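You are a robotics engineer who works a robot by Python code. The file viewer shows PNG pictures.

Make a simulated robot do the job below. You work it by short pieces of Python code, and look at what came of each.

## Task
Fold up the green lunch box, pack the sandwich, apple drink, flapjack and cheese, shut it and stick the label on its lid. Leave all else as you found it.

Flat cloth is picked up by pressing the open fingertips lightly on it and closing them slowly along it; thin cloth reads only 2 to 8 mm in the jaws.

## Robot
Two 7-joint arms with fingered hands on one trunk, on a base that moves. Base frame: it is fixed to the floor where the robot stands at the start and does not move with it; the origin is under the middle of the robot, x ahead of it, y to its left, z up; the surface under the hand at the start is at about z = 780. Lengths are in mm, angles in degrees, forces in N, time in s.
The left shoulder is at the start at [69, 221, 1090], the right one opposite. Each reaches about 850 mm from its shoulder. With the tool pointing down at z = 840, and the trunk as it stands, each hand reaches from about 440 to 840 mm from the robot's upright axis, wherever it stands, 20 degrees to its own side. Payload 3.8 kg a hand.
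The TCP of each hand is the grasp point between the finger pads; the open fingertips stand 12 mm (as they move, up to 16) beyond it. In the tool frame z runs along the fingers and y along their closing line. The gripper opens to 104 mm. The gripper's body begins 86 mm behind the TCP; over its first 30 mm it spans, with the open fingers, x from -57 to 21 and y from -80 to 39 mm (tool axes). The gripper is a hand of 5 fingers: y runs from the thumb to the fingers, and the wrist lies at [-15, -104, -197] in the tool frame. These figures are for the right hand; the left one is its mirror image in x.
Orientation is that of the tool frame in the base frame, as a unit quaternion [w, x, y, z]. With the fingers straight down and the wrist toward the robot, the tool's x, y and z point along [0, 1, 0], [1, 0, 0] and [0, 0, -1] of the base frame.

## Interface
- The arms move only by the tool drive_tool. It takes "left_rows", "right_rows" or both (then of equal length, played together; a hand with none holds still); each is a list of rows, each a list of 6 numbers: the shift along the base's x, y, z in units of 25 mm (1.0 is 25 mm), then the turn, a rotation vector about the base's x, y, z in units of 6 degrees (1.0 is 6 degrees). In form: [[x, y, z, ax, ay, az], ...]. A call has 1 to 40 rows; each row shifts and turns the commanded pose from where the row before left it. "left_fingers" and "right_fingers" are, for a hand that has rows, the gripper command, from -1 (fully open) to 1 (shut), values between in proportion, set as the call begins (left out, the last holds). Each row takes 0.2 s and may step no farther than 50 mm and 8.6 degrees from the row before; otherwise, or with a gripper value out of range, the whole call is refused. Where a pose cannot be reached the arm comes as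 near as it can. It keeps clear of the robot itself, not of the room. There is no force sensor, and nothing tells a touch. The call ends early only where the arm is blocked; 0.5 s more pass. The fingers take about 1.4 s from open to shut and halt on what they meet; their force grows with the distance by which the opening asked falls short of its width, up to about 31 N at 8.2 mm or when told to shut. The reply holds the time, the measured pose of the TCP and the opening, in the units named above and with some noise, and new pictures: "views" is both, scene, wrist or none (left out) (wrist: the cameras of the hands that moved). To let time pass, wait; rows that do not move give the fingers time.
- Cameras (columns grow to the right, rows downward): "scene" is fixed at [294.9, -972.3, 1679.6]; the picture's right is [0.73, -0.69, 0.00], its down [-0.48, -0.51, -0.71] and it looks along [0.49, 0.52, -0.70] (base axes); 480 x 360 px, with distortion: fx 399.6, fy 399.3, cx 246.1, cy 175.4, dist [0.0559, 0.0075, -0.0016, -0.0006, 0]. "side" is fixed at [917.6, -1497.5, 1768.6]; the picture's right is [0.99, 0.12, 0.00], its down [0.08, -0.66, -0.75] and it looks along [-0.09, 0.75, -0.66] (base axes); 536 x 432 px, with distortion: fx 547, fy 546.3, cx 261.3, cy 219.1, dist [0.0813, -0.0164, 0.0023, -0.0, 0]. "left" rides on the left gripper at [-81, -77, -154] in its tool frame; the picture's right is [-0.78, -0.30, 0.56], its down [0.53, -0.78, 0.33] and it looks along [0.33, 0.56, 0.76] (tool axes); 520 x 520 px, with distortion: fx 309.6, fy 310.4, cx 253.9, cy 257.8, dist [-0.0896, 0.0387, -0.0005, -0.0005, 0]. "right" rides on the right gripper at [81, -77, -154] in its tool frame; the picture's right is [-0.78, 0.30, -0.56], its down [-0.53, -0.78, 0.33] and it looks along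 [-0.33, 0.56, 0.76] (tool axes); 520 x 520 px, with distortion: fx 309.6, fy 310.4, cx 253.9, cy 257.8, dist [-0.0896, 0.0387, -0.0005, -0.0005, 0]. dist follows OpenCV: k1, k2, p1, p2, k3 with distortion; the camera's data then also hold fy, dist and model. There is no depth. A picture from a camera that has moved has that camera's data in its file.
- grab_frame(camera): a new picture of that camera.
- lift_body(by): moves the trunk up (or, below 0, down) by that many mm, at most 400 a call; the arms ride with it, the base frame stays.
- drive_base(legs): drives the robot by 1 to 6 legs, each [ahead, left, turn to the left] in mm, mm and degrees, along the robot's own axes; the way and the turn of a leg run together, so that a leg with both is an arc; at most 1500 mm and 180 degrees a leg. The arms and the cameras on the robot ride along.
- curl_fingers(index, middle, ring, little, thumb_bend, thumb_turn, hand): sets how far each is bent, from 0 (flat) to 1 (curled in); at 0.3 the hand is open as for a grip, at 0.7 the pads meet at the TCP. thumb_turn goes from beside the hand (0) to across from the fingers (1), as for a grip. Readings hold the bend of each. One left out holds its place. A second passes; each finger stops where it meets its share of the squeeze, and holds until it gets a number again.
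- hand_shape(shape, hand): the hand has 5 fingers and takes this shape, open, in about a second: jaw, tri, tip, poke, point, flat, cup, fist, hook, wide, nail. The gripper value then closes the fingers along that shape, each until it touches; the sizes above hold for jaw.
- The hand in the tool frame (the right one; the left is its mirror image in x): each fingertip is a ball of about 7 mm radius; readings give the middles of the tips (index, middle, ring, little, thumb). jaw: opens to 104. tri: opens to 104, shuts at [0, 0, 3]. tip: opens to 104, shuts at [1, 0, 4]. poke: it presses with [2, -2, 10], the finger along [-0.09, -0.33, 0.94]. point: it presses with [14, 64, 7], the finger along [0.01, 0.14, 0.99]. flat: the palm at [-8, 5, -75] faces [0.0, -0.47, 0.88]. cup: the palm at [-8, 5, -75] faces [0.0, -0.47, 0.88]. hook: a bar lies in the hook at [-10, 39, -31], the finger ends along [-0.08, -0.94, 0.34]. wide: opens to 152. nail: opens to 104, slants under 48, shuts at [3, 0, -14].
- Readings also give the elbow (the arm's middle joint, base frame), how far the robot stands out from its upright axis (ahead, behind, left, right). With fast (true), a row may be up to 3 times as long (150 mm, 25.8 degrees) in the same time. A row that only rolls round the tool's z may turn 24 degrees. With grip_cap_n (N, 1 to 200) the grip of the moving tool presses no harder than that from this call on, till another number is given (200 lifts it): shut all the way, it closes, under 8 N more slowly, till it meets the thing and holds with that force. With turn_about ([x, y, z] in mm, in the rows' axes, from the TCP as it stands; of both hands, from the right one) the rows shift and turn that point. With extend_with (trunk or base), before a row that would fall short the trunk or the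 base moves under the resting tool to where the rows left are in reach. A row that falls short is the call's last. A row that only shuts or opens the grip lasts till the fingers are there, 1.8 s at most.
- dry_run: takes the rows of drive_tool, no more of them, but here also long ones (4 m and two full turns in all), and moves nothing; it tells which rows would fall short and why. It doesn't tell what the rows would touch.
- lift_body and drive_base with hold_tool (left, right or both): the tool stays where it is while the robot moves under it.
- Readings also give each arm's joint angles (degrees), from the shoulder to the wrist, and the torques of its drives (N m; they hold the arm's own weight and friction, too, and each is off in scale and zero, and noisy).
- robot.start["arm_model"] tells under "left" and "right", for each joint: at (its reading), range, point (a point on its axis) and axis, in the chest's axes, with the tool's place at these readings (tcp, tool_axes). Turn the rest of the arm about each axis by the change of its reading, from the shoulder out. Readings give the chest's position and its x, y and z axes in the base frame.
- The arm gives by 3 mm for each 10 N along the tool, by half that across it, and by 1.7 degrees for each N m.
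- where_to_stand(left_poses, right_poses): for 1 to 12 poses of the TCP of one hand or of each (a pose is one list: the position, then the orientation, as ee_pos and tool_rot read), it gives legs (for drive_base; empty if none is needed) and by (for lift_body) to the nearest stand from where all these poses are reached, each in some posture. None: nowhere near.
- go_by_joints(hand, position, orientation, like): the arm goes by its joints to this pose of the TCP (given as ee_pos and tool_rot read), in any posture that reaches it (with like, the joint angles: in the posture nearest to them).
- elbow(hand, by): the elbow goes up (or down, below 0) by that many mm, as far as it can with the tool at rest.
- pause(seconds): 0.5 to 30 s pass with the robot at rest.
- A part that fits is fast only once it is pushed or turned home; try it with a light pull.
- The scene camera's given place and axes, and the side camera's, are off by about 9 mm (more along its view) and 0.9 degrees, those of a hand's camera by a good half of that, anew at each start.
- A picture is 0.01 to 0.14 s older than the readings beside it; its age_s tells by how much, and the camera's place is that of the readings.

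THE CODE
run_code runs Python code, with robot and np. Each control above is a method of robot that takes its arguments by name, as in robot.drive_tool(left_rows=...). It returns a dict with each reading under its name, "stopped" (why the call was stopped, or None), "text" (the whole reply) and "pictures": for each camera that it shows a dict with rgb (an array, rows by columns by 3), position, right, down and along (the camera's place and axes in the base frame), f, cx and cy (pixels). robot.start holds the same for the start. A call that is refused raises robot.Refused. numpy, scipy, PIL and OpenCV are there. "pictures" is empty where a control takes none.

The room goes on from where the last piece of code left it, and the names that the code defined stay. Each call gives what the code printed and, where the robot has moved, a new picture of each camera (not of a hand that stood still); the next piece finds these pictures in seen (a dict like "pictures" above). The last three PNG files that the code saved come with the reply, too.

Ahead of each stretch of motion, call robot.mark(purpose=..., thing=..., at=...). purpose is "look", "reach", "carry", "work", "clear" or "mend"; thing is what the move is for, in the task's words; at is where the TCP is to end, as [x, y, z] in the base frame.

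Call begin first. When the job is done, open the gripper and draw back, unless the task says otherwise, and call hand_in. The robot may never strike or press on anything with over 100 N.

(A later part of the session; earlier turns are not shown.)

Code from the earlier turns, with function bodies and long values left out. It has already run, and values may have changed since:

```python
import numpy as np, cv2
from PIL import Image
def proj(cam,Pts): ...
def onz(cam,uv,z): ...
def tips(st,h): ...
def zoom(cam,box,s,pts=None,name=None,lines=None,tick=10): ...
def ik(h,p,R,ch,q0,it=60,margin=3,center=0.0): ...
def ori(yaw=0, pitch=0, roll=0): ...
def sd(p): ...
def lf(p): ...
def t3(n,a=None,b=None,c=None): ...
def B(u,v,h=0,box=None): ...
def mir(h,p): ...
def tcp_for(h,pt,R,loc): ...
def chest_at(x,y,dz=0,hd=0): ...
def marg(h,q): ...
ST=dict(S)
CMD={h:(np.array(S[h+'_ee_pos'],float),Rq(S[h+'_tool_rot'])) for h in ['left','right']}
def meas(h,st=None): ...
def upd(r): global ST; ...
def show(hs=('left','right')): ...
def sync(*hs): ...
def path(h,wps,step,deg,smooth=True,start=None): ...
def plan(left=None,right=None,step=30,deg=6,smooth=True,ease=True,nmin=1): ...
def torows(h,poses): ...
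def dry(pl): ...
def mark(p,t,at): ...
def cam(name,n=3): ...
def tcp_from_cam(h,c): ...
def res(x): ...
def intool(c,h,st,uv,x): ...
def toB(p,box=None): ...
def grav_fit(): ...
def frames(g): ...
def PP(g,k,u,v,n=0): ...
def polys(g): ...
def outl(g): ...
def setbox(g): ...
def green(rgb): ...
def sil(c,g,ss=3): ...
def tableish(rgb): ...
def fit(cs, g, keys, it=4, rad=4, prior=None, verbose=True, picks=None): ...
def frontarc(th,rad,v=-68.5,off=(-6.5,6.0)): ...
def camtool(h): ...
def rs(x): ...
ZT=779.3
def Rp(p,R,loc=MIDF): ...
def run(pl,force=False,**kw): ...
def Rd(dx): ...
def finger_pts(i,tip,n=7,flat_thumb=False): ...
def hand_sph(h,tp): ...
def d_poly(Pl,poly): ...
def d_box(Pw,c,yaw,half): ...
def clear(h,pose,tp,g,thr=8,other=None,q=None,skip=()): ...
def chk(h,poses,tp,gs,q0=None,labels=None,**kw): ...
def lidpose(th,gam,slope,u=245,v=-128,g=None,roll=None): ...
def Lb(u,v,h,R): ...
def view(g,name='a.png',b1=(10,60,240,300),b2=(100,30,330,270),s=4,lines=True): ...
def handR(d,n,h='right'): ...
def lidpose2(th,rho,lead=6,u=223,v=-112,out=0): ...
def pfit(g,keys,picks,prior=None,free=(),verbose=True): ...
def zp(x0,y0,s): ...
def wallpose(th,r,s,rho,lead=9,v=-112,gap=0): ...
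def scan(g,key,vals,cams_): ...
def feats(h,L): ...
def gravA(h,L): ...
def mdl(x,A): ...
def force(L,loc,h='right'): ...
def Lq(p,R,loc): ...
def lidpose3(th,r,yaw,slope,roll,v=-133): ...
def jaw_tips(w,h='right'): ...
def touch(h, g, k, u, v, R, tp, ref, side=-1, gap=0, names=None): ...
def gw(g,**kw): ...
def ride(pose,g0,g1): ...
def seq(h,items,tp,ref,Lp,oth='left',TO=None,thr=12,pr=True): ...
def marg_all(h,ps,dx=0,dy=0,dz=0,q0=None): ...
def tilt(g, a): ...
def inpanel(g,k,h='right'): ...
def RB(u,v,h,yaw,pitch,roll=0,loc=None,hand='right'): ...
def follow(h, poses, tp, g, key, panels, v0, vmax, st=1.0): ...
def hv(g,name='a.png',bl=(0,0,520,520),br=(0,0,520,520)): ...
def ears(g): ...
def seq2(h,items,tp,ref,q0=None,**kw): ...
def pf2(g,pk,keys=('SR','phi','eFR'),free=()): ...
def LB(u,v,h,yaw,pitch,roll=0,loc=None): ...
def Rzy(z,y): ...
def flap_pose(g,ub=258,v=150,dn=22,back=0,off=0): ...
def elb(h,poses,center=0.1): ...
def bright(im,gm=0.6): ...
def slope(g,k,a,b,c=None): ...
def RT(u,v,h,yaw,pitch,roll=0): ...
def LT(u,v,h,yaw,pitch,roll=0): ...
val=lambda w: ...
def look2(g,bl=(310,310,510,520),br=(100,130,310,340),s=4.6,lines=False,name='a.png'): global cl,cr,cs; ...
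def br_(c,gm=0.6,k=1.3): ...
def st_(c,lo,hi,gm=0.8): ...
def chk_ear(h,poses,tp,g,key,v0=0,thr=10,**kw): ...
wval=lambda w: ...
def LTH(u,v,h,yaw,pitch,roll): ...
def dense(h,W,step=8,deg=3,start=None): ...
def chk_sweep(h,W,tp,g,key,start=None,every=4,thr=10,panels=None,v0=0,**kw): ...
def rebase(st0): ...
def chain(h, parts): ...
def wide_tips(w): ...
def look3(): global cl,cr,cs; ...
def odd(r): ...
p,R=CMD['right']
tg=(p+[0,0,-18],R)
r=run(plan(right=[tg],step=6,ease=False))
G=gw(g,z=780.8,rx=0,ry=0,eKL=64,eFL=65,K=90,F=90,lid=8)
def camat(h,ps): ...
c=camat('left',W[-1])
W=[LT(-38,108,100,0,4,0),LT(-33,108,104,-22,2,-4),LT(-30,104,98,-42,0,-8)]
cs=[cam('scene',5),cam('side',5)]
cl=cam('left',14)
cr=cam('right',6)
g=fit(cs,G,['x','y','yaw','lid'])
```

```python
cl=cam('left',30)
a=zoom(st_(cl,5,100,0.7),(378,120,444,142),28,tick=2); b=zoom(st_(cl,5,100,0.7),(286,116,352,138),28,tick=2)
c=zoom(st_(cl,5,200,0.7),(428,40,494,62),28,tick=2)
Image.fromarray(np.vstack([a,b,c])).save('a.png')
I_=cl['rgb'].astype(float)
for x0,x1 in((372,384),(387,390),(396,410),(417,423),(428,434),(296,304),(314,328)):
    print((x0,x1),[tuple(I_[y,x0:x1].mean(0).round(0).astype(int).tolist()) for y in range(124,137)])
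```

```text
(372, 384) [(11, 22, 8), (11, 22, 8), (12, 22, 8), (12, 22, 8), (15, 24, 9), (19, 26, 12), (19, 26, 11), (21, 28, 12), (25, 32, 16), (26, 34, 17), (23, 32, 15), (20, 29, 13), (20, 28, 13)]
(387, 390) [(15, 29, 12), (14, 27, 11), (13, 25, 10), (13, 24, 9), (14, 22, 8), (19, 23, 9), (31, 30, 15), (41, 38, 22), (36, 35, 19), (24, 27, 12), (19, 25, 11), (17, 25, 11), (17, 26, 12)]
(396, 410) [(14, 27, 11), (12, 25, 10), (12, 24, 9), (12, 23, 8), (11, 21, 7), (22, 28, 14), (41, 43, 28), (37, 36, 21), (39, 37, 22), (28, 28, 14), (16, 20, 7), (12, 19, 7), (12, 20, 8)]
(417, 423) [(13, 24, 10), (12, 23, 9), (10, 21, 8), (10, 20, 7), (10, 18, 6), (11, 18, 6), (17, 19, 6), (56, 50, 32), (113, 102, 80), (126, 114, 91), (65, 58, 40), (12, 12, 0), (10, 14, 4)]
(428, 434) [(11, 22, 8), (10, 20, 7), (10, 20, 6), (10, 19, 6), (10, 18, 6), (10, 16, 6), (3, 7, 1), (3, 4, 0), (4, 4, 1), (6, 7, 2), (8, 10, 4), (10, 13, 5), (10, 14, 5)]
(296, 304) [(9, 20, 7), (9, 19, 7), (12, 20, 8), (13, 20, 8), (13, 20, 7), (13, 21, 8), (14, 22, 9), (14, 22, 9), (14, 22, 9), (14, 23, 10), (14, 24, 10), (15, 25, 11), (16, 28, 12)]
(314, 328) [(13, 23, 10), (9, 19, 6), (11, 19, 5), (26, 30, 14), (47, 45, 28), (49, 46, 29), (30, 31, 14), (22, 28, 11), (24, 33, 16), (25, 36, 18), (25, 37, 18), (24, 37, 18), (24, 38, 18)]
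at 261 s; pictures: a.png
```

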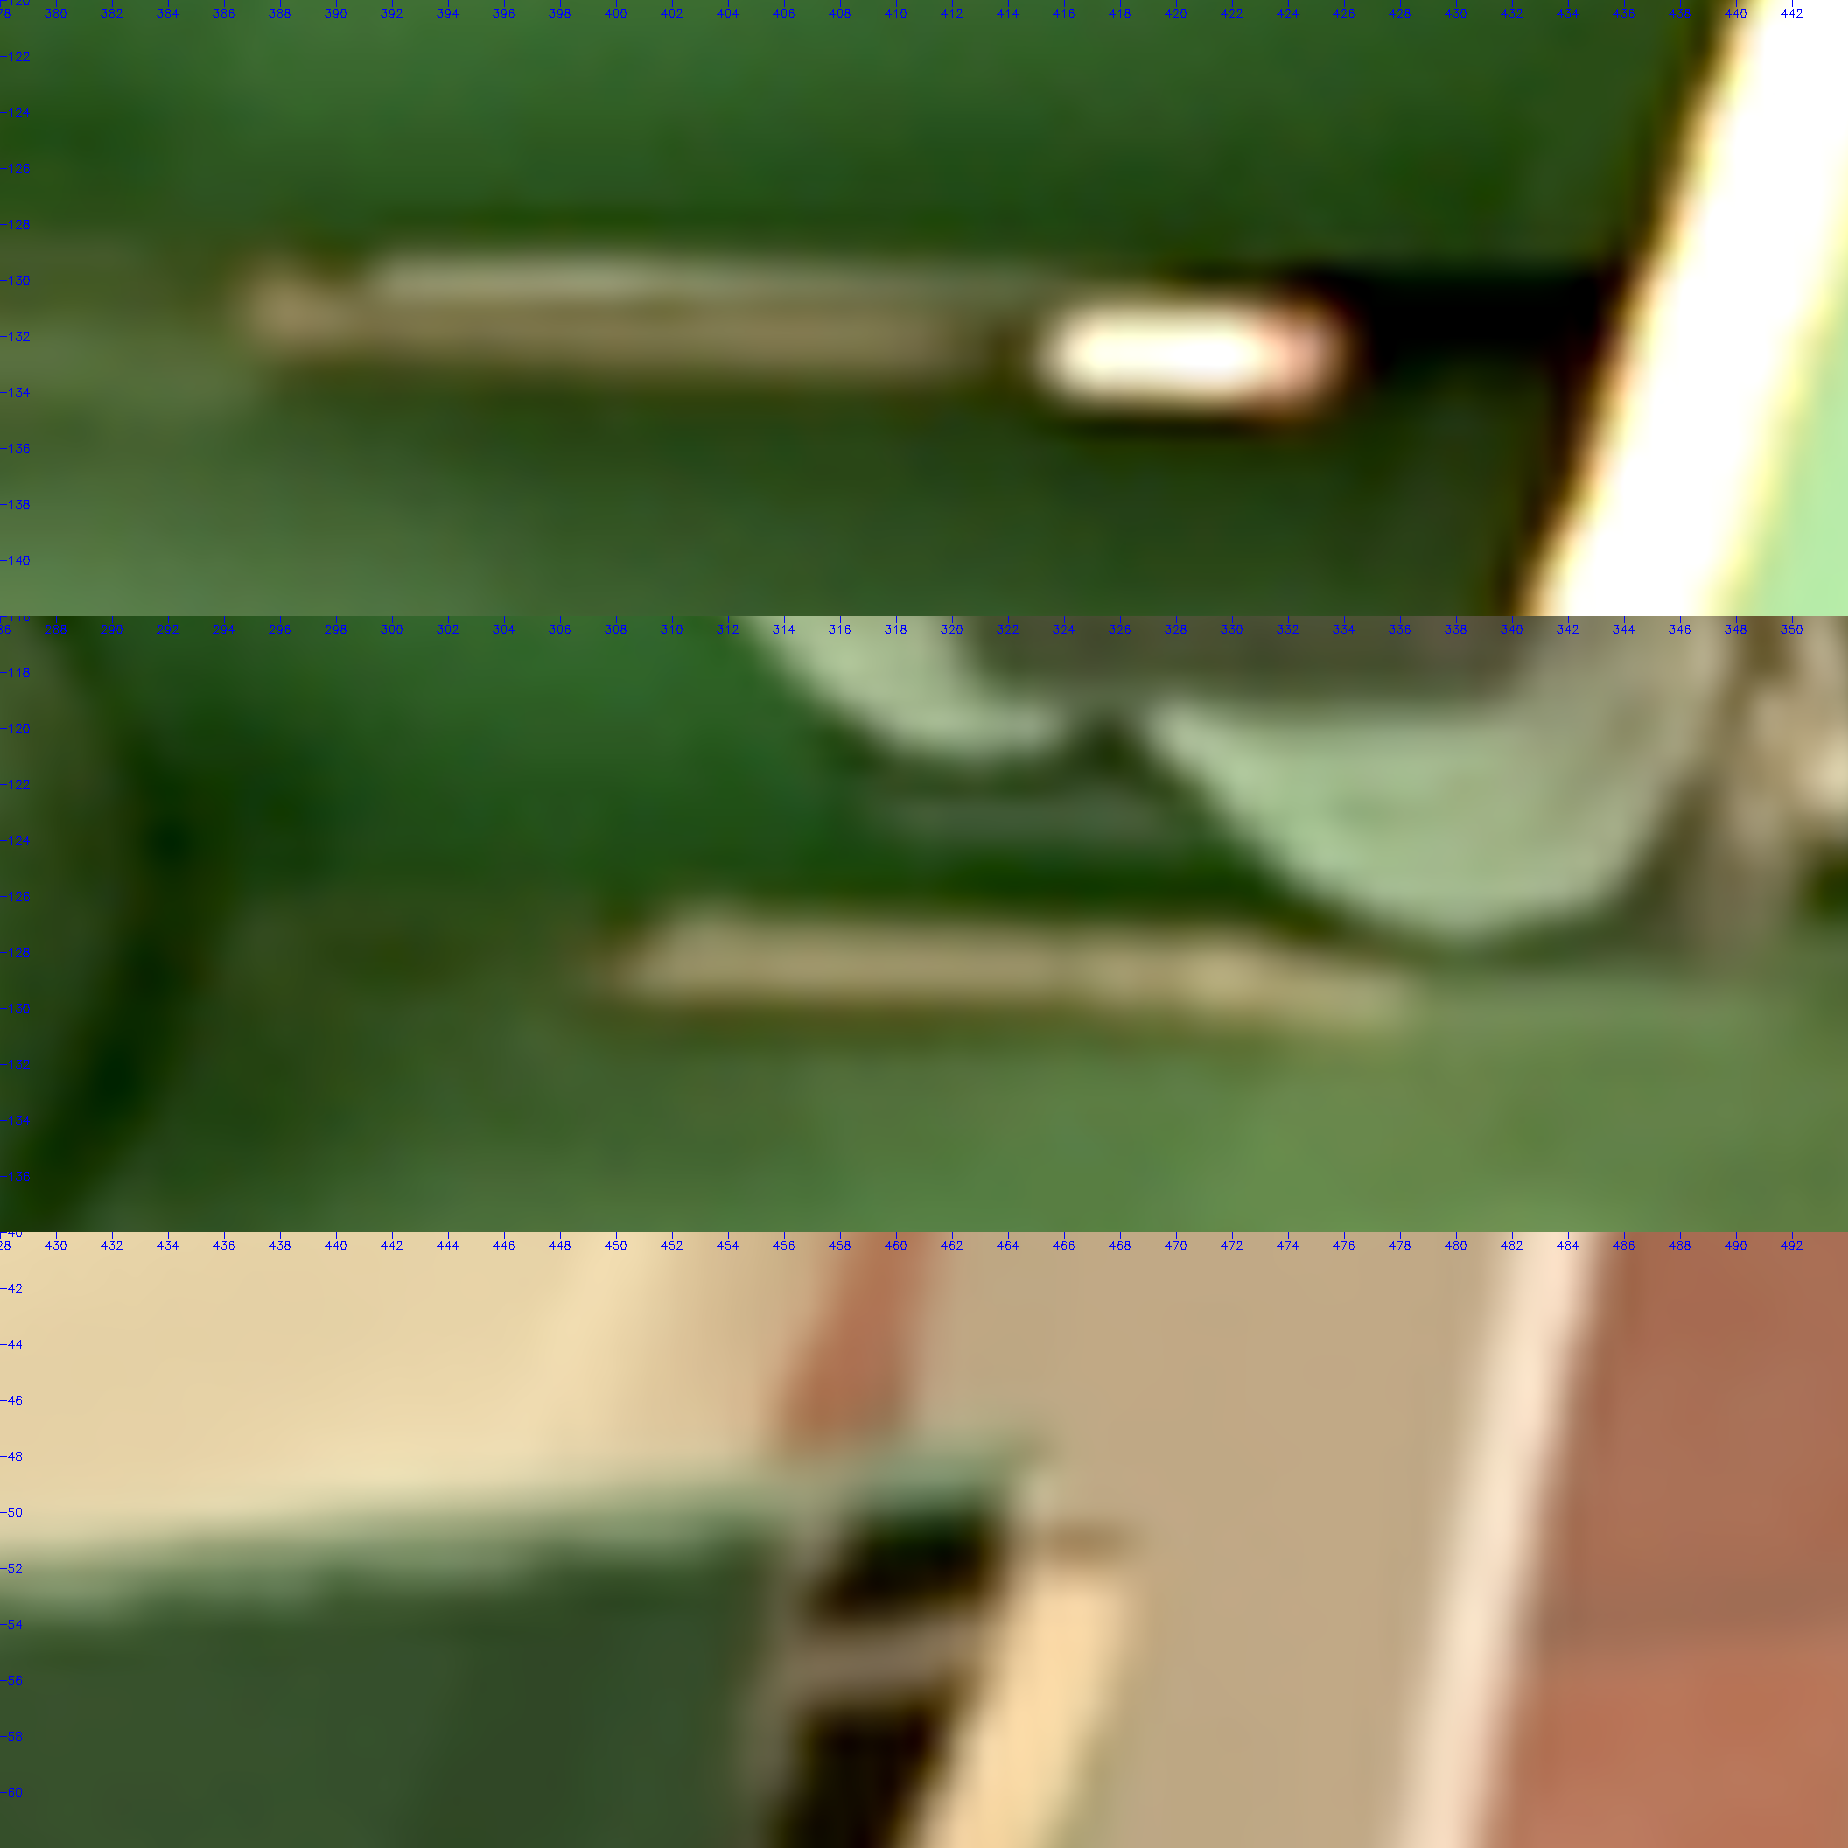

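```python
G=gw(g); setbox(G)
mark('work','green lunch box: right wall top down',CMD['right'][0])
r=upd(robot.drive_tool(right_rows=[[0]*6]*4,right_fingers=1,grip_cap_n=9)); print(odd(r))
show(['right']); print(ST['right_fingertips']); print(force(ST,[0,0,3])[0].round(1))
def tabs(name='a.png'):
    global cl,cr
    cl=cam('left',20); cr=cam('right',6)
    a=zoom(st_(cl,5,100,0.7),(255,30,485,150),8,tick=10); b=zoom(st_(cl,5,100,0.7),(378,120,444,142),27.88,tick=2)
    n=min(a.shape[1],b.shape[1]); Image.fromarray(np.vstack([a[:,:n],b[:,:n]])).save(name)
tabs()
```

```text
['clock: 262.5']
right tcp [ 487.7 -365.   802.6] err [2.  4.  9.3] rot err [ 1.  -0.2  0.1] w 17.6 jaw bend [0.61, 0.61, 0.62, 0.63, 0.76, 1.0] 
   q [56.1, 39.2, -42.2, 93.3, 87.3, -82.3, -55.5] tq [11.29, 2.75, 5.08, 2.31, -0.35, 0.19, 0.0] elb [230.0, -636.1, 931.2]
[[6.3, 18.6, 3.2], [-11.0, 19.0, 2.5], [-26.9, 17.7, 0.3], [-43.0, 18.6, -13.4], [1.0, -0.9, -0.6]]
[ 0.5 -0.4 -7.7]
at 263 s; pictures: scene, right, side, a.png
```

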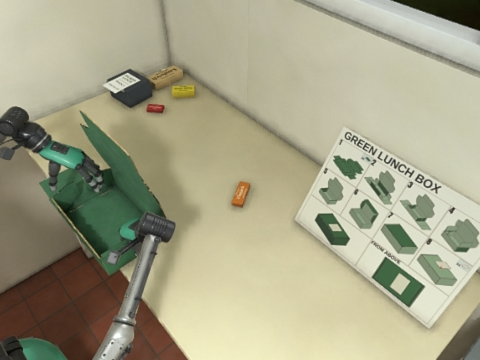

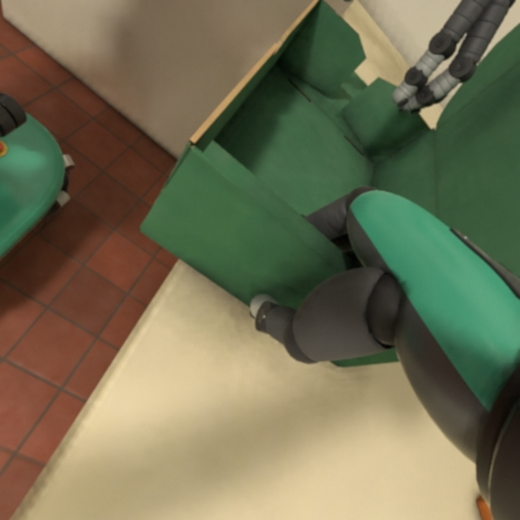

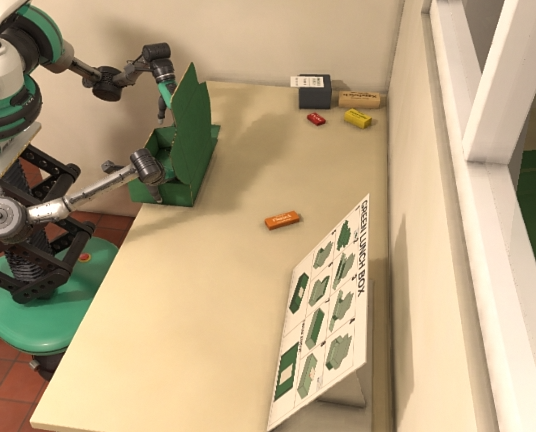

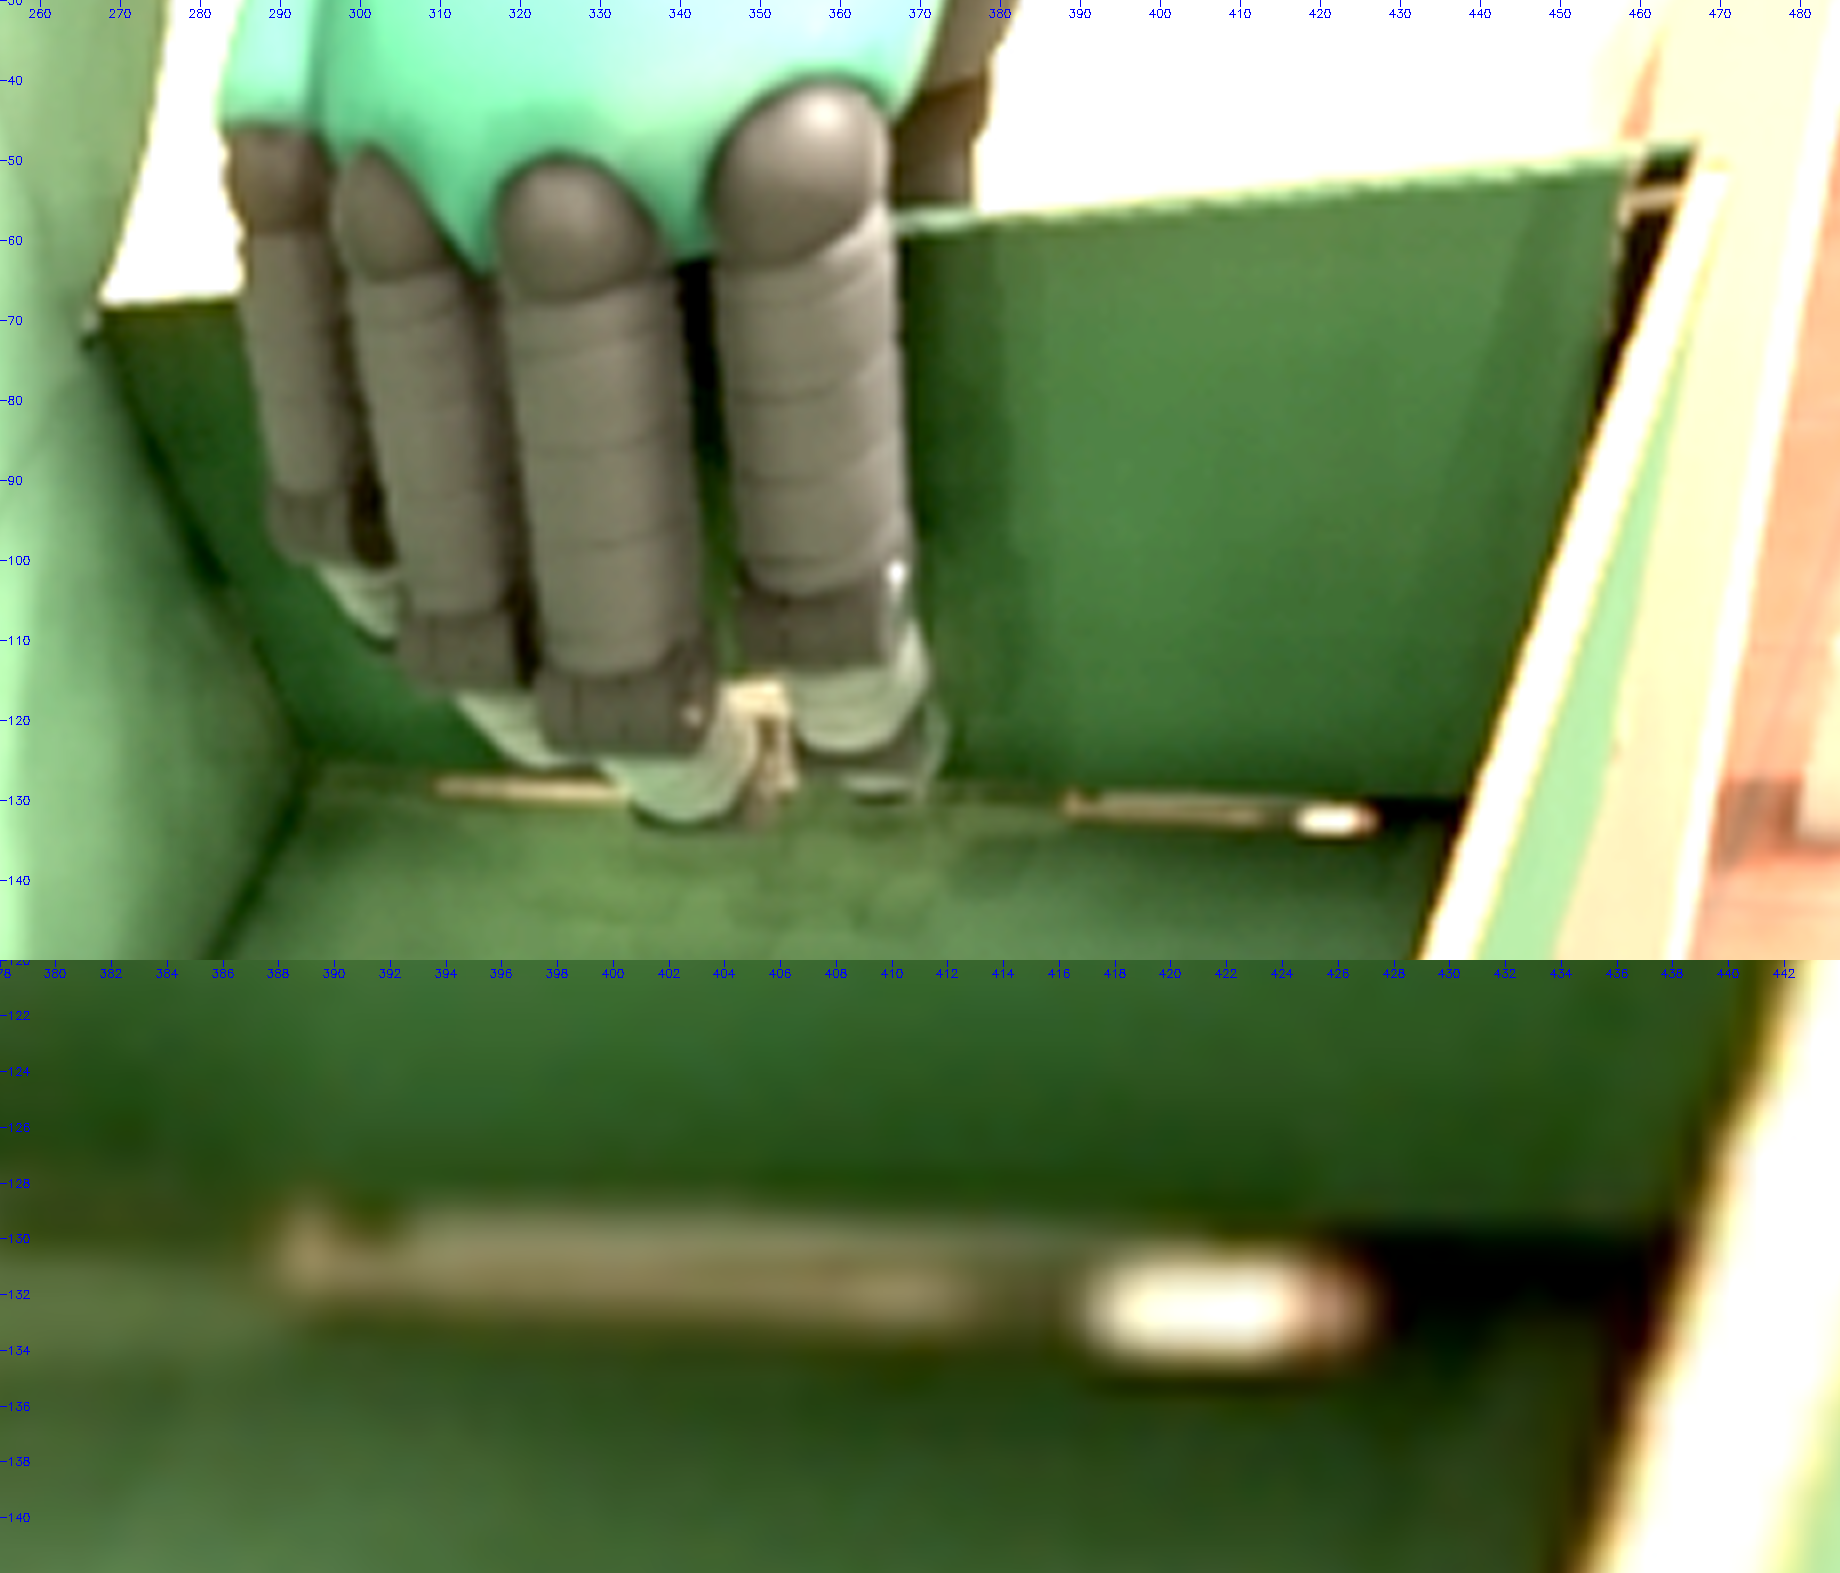

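```python
cl=cam('left',20)
a=zoom(st_(cl,5,140,0.7),(275,355,345,415),15,tick=5)
Image.fromarray(a).save('a.png')
print(toB(cl['position']).round(0))
def onB(c,px,h): return toB(onz(c,np.array([px],float),ZT+h)[0]).round(1)
for px in [(291,371),(289,375),(331,390),(329,395)]: print(px,onB(cl,px,2.7))
for px in [(388,129.3),(388,133),(427,131),(427,134.3)]: print(px,onB(cl,px,2.7))
```

```text
[-120.  113.  256.]
(291, 371) [-27.6 128.8   2.7]
(289, 375) [-27.4 132.4   2.7]
(331, 390) [-63.1 128.1   2.7]
(329, 395) [-63.1 132.1   2.7]
(388, 129.3) [ -27.6 -124.5    2.7]
(388, 133) [ -29.  -119.7    2.7]
(427, 131) [ -64.5 -124.     2.7]
(427, 134.3) [ -65.5 -119.9    2.7]
at 263 s; pictures: a.png
```

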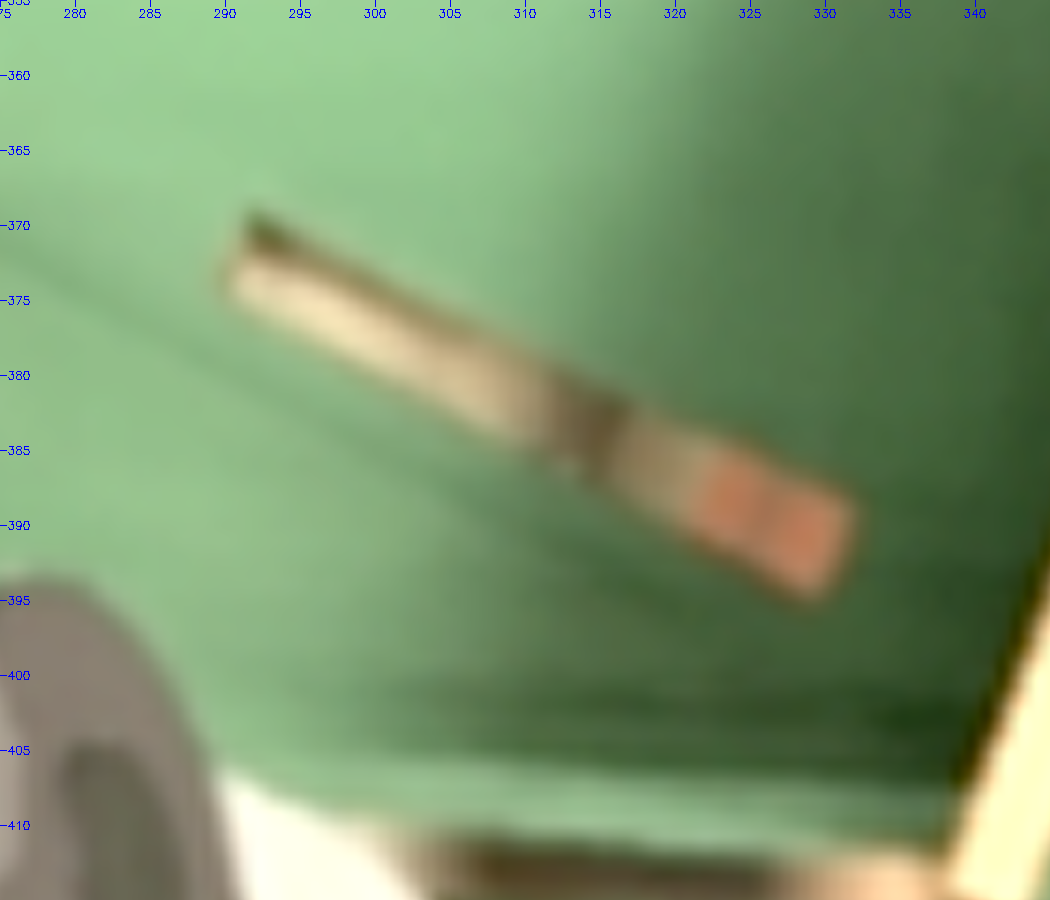

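```python
cs=[cam('scene',6),cam('side',6)]; g=fit(cs,G,['x','y','yaw','lid']); G=gw(g,SR=91,tR=57,IR=123); setbox(G)
RTP=np.array(ST['right_fingertips']); OTH=('right',meas('right'),RTP)
print('right tips',np.array([toB(t) for t in tips(ST,'right')]).round(0).tolist())
T56=jaw_tips(56,'left'); GR=(T56[0]+T56[1])/2*[-1,1,1]; print(GR)
def LG(u,v,h,yaw,pitch,roll): return RB(u,v,h,yaw,pitch,roll,loc=GR,hand='left')
for o in ((0,10,-5),(-15,10,-5),(-25,12,-5),(-35,14,-5),(-25,20,-5)):
    W=[LG(-40,20,125,*o),LG(-50,-100,118,*o),LG(-50,-127,90,*o)]
    print(o,np.array([toB(W[-1][0]+W[-1][1]@t) for t in T56]).round(0).tolist()); chk('left',W,T56,G,thr=22,other=OTH); print(elb('left',W))
```

```text
314 edge pts, med 0.25 {'x': 494.3, 'y': -227.9, 'yaw': -0.6, 'lid': 8.5}
right tips [[-12.0, -119.0, 20.0], [5.0, -118.0, 21.0], [21.0, -118.0, 23.0], [37.0, -117.0, 37.0], [-6.0, -138.0, 24.0]]
[-2.4 34.7  7.8]
(0, 10, -5) [[-50.0, -135.0, 91.0], [-50.0, -119.0, 89.0], [-50.0, -102.0, 91.0], [-53.0, -85.0, 106.0], [-119.0, -131.0, 80.0]]
0 ok m5(j6) 
1 ok m2(j6) other/idx8:20
2 ok m5(j6) eFR/mid8:10 SR/idx8:4 tR/mid8:-1 IR/mid8:-1 other/mid6:3
62/865(m5) -33/878(m2) -45/874(m5)
(-15, 10, -5) [[-52.0, -135.0, 91.0], [-48.0, -119.0, 89.0], [-43.0, -103.0, 91.0], [-42.0, -86.0, 106.0], [-118.0, -112.0, 80.0]]
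0 ok m4(j4) 
1 ok m13(j6) other/idx8:22
2 ok m17(j6) F/th8:21 eFR/mid8:10 SR/idx8:3 tR/mid8:-2 IR/mid8:-2 other/mid6:1
103/873(m4) 16/887(m13) 9/891(m17)
(-25, 12, -5) [[-54.0, -134.0, 91.0], [-46.0, -120.0, 89.0], [-39.0, -105.0, 91.0], [-36.0, -88.0, 106.0], [-114.0, -101.0, 77.0]]
0 ok m4(j4) 
1 ok m14(j4) other/mid7:21
2 ok m18(j4) F/th8:17 eFR/mid8:10 SR/idx8:3 tR/mid8:-2 IR/mid8:-2 other/mid6:1
119/870(m4) 38/877(m14) 31/879(m18)
(-35, 14, -5) [[-55.0, -134.0, 91.0], [-45.0, -120.0, 89.0], [-36.0, -107.0, 91.0], [-30.0, -91.0, 105.0], [-108.0, -91.0, 75.0]]
0 ok m5(j4) 
1 ok m13(j4) other/mid7:20
2 ok m17(j4) F/th8:11 eFR/mid8:10 SR/idx8:3 tR/mid8:-2 IR/mid8:-2 other/ring7:-3
128/866(m5) 56/869(m13) 48/868(m17)
(-25, 20, -5) [[-54.0, -134.0, 91.0], [-46.0, -120.0, 89.0], [-40.0, -104.0, 91.0], [-38.0, -87.0, 105.0], [-112.0, -103.0, 68.0]]
0 SHORT 3 0 m1(j4) F/th8:20
1 ok m10(j4) F/th8:21
2 ok m15(j4) F/th8:15 eFR/mid8:10 SR/idx8:3 tR/mid8:-2 IR/mid8:-2 other/ring7:3
120/851(m1) 31/841(m10) 21/837(m15)
at 263 s; pictures: none, as the robot has not moved
```

```python
o=(-20,10,-5)
W=[LG(2,10,124,-34,2,-6),LG(-48,-85,122,-24,7,-5),LG(-62,-121,110,*o),LG(-62,-125.5,101,*o)]
chk('left',dense('left',W,30,8),T56,G,thr=16,other=OTH)
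mark('reach','green lunch box: right wall top',W[-1][0])
run(plan(left=W,step=30,deg=7),left_fingers=wval(56))
show(); print(np.array([toB(t) for t in tips(ST,'left')]).round(1).tolist())
cs=[cam('scene',4),cam('side',4)]; cl=cam('left',8); cr=cam('right',8); hv(G,'b.png')
Image.fromarray(np.hstack([zoom(st_(cl,5,180,0.7),(170,170,370,370),4.7,tick=20),zoom(st_(cr,5,200,0.7),(150,70,350,270),4.7,tick=20)])).save('a.png')
```

```text
0 ok m24(j4) 
1 ok m23(j4) 
2 ok m22(j4) 
3 ok m21(j4) 
4 ok m18(j4) 
5 ok m16(j4) 
6 ok m15(j4) 
7 ok m16(j4) 
8 ok m18(j4) SR/idx8:13 tR/mid8:9 IR/mid8:9 other/mid6:16
left tcp [ 396.6 -343.3  879.4] err [-0.2 -1.  -2.7] rot err [ 0.1  0.1 -0.2] w 56.9 wide bend [0.48, 0.48, 0.48, 0.49, 0.48, 1.0] 
   q [51.6, 11.7, -60.1, 125.9, 10.8, -97.3, 52.7] tq [10.76, -3.6, 4.92, 4.32, -0.58, 0.56, -0.01] elb [246.7, 10.5, 875.2]
right tcp [ 488.7 -366.1  800.8] err [3.  2.9 7.5] rot err [ 0.9 -0.2  0.1] w 19.0 jaw bend [0.61, 0.61, 0.61, 0.63, 0.78, 1.0] 
   q [55.9, 39.2, -42.3, 93.1, 87.2, -82.2, -55.7] tq [12.02, 2.57, 5.53, 2.68, 0.08, 0.15, 0.0] elb [225.8, -636.3, 934.3]
[[-65.2, -133.2, 102.6], [-58.3, -118.2, 101.1], [-52.8, -101.9, 103.5], [-49.0, -87.4, 115.0], [-129.5, -104.7, 92.0]]
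at 266 s; pictures: scene, left, side, b.png, a.png
```

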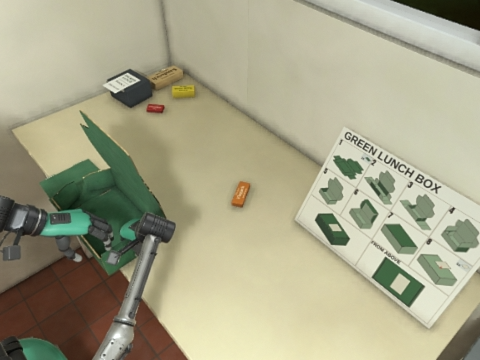

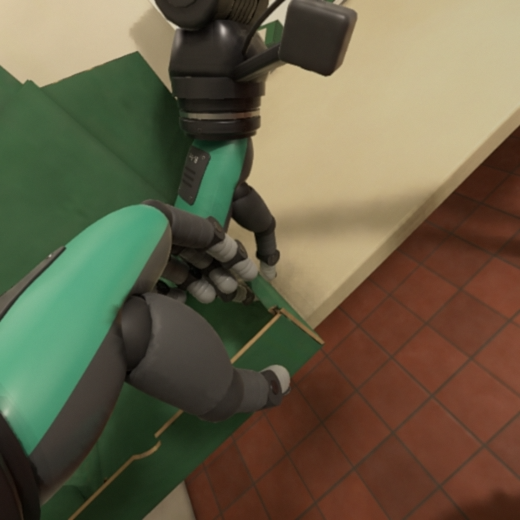

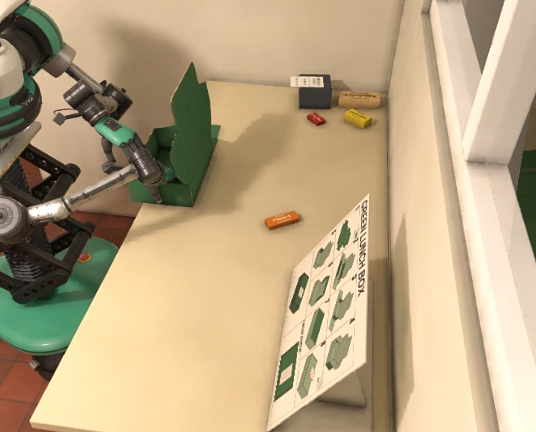

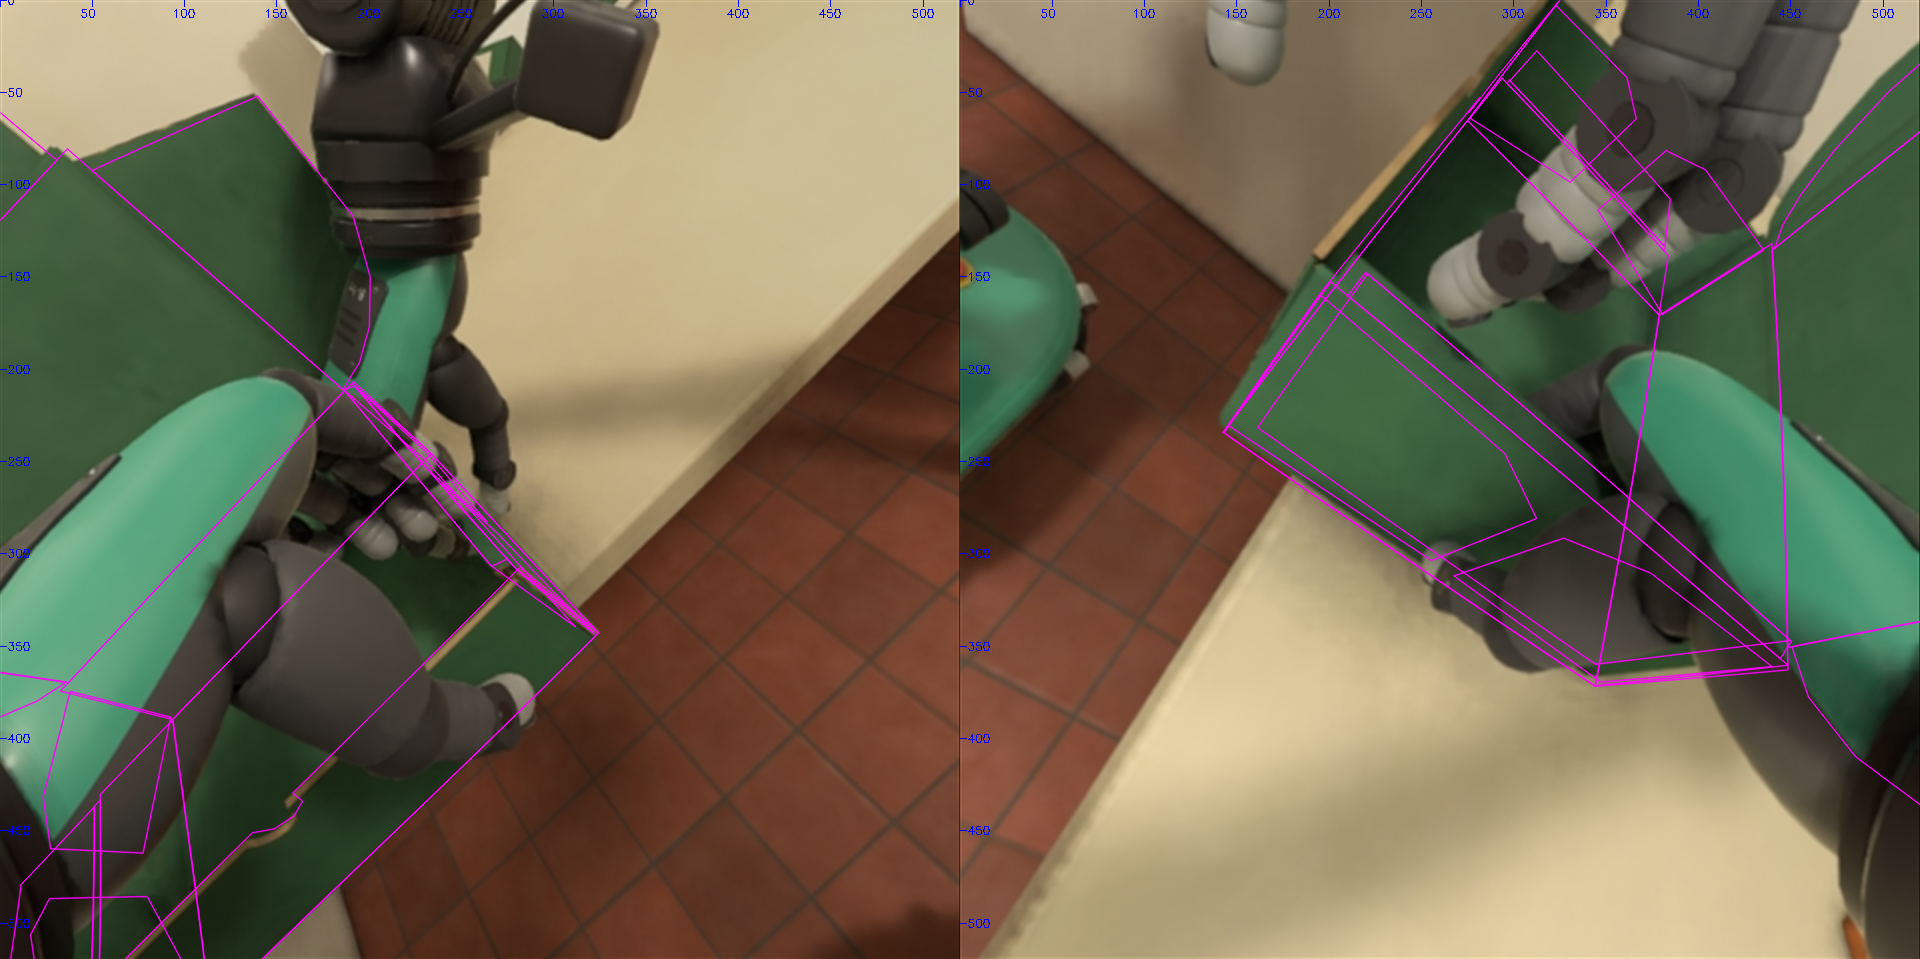

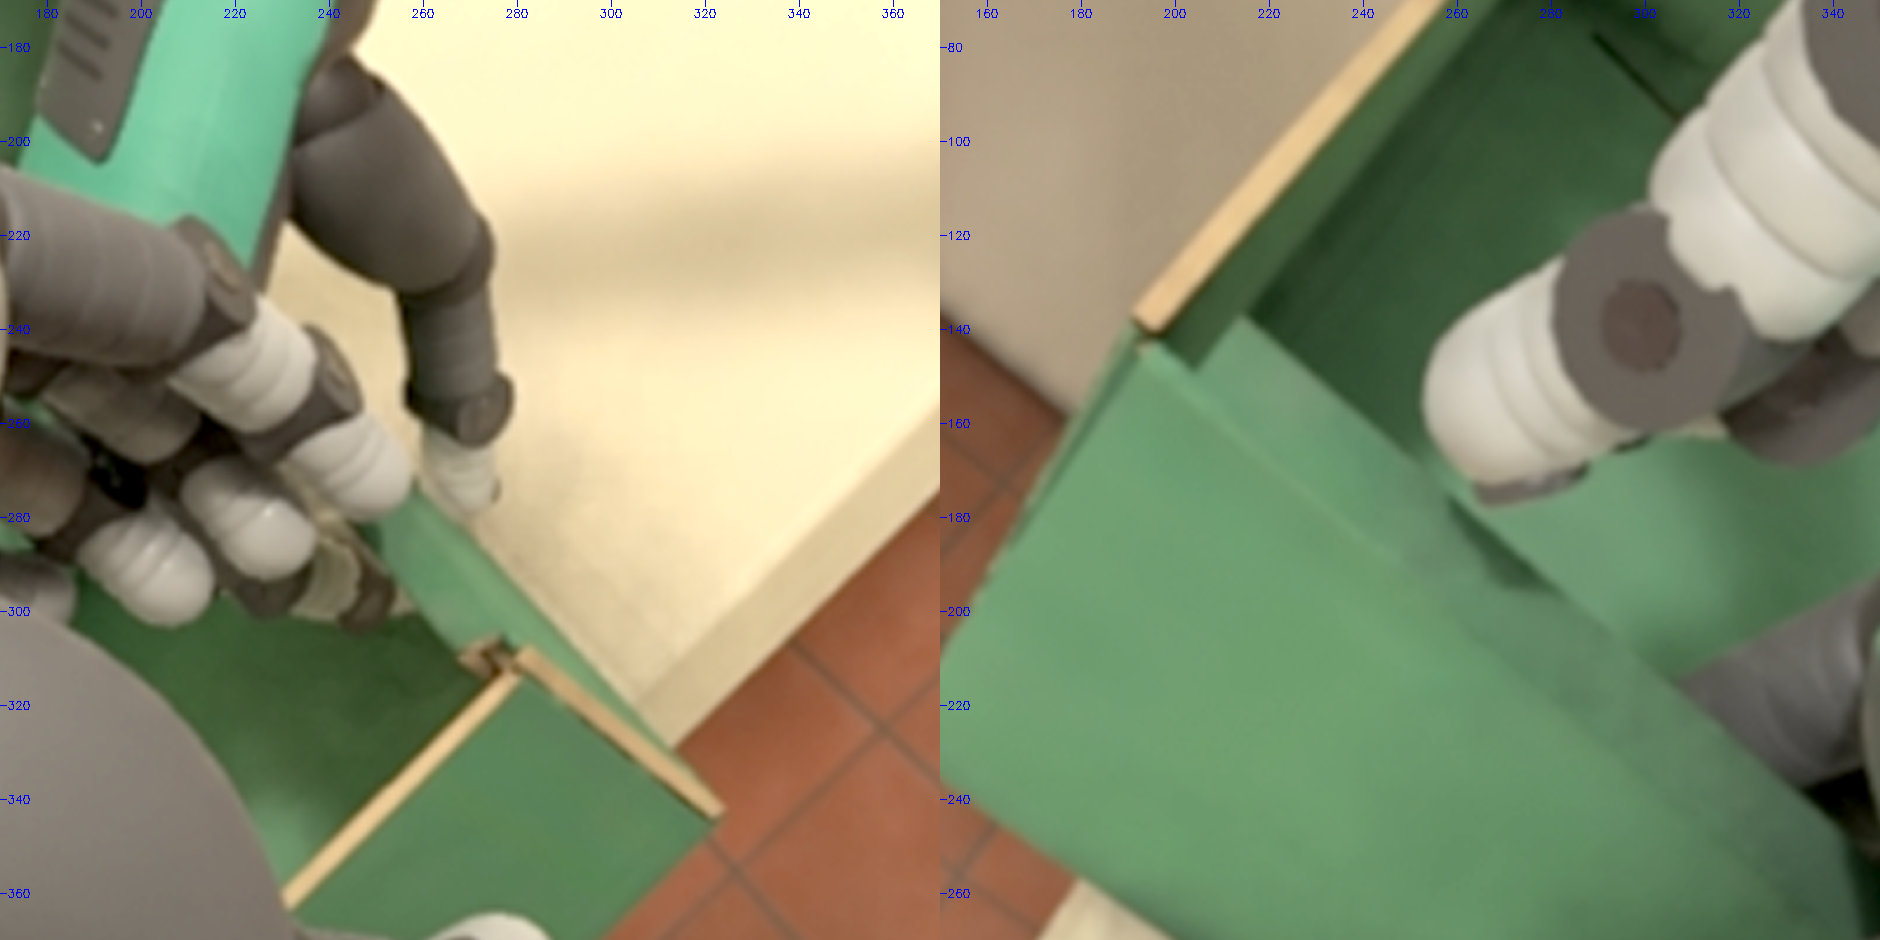

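```python
print(toB(cl['position']).round(0)); tl=tips(ST,'left')
Ls=[[B(-83,v,85),B(0,v,85)] for v in(-122.5,-130.5)]
Image.fromarray(np.hstack([zoom(st_(cl,5,180,0.7),(205,240,305,340),9.4,tick=10,pts=tl,lines=Ls),zoom(st_(cr,5,200,0.7),(190,110,310,230),7.834,tick=20,pts=tl,lines=Ls)])).save('a.png')
```

```text
[-211. -145.  243.]
at 266 s; pictures: a.png
```

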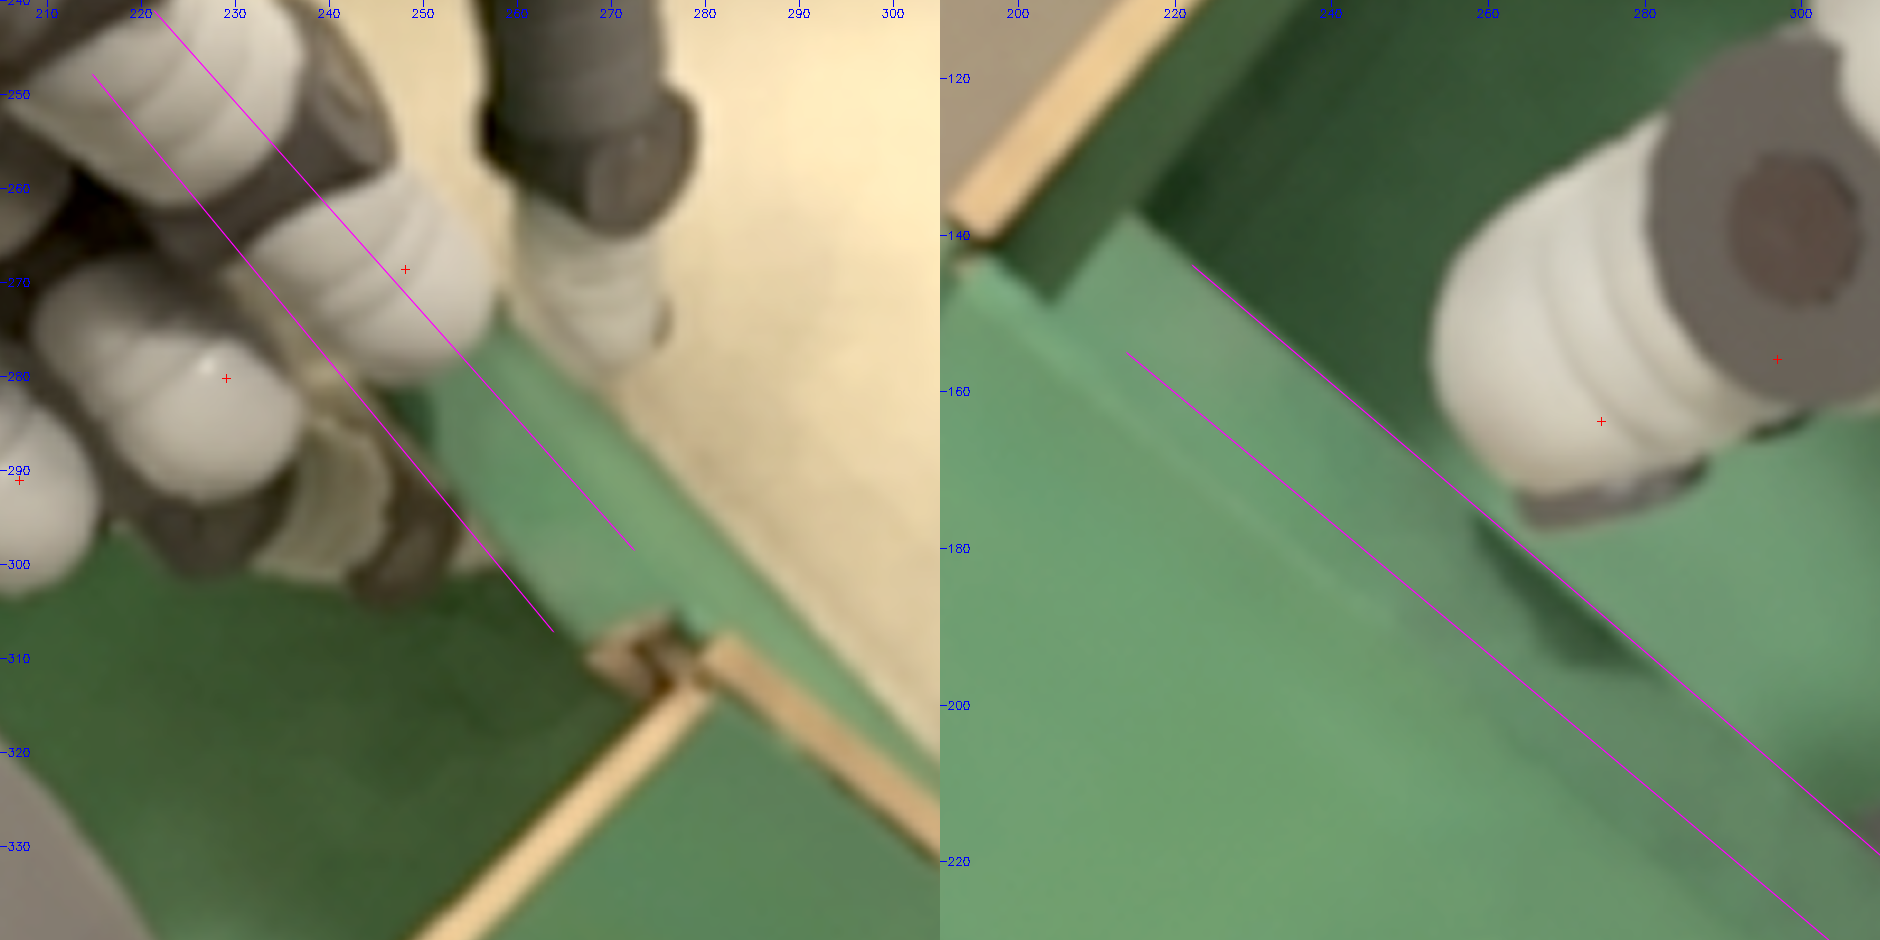

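```python
W=[LG(-60,-130,96,*o),LG(-60,-130,73,*o)]
mark('work','green lunch box: right wall top down',W[-1][0])
r=run(plan(left=W,step=7,ease=False,smooth=False)); print(odd(r))
show(); print(np.array([toB(t) for t in tips(ST,'left')]).round(1).tolist()); print(force(ST,GR*[-1,1,1],'left')[0].round(1), force(ST,[0,0,3])[0].round(1))
def ridge():
    global cl,cr
    cl=cam('left',8); cr=cam('right',8)
    Image.fromarray(np.hstack([zoom(st_(cl,5,180,0.7),(205,230,325,350),7.834,tick=10),zoom(st_(cr,5,200,0.7),(180,110,300,230),7.834,tick=20)])).save('a.png')
ridge()
```

```text
['clock: 267.0']
left tcp [ 400.  -348.6  864.9] err [ 1.2 -1.8 10.8] rot err [-0.5 -1.8 -0.3] w 57.6 wide bend [0.48, 0.49, 0.48, 0.49, 0.48, 1.0] 
   q [49.9, 12.7, -62.2, 124.9, 7.1, -93.3, 53.5] tq [2.19, 1.53, -1.48, -1.1, 1.94, -1.69, -0.1] elb [236.5, 12.1, 872.7]
right tcp [ 488.4 -366.   799.1] err [2.7 3.  5.8] rot err [ 0.8 -0.2  0.1] w 19.4 jaw bend [0.61, 0.61, 0.61, 0.63, 0.78, 1.0] 
   q [55.9, 39.1, -42.4, 92.9, 87.0, -82.1, -55.8] tq [12.83, 1.47, 5.87, 3.77, 0.73, 0.01, 0.11] elb [226.8, -636.1, 936.6]
[[-61.9, -138.5, 89.3], [-55.3, -123.3, 90.5], [-49.5, -107.2, 90.3], [-46.0, -92.6, 101.7], [-125.8, -110.0, 76.3]]
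[ -0.3  -1.2 -19.7] [-2.2  0.6 -3. ]
at 267 s; pictures: scene, left, side, a.png
```

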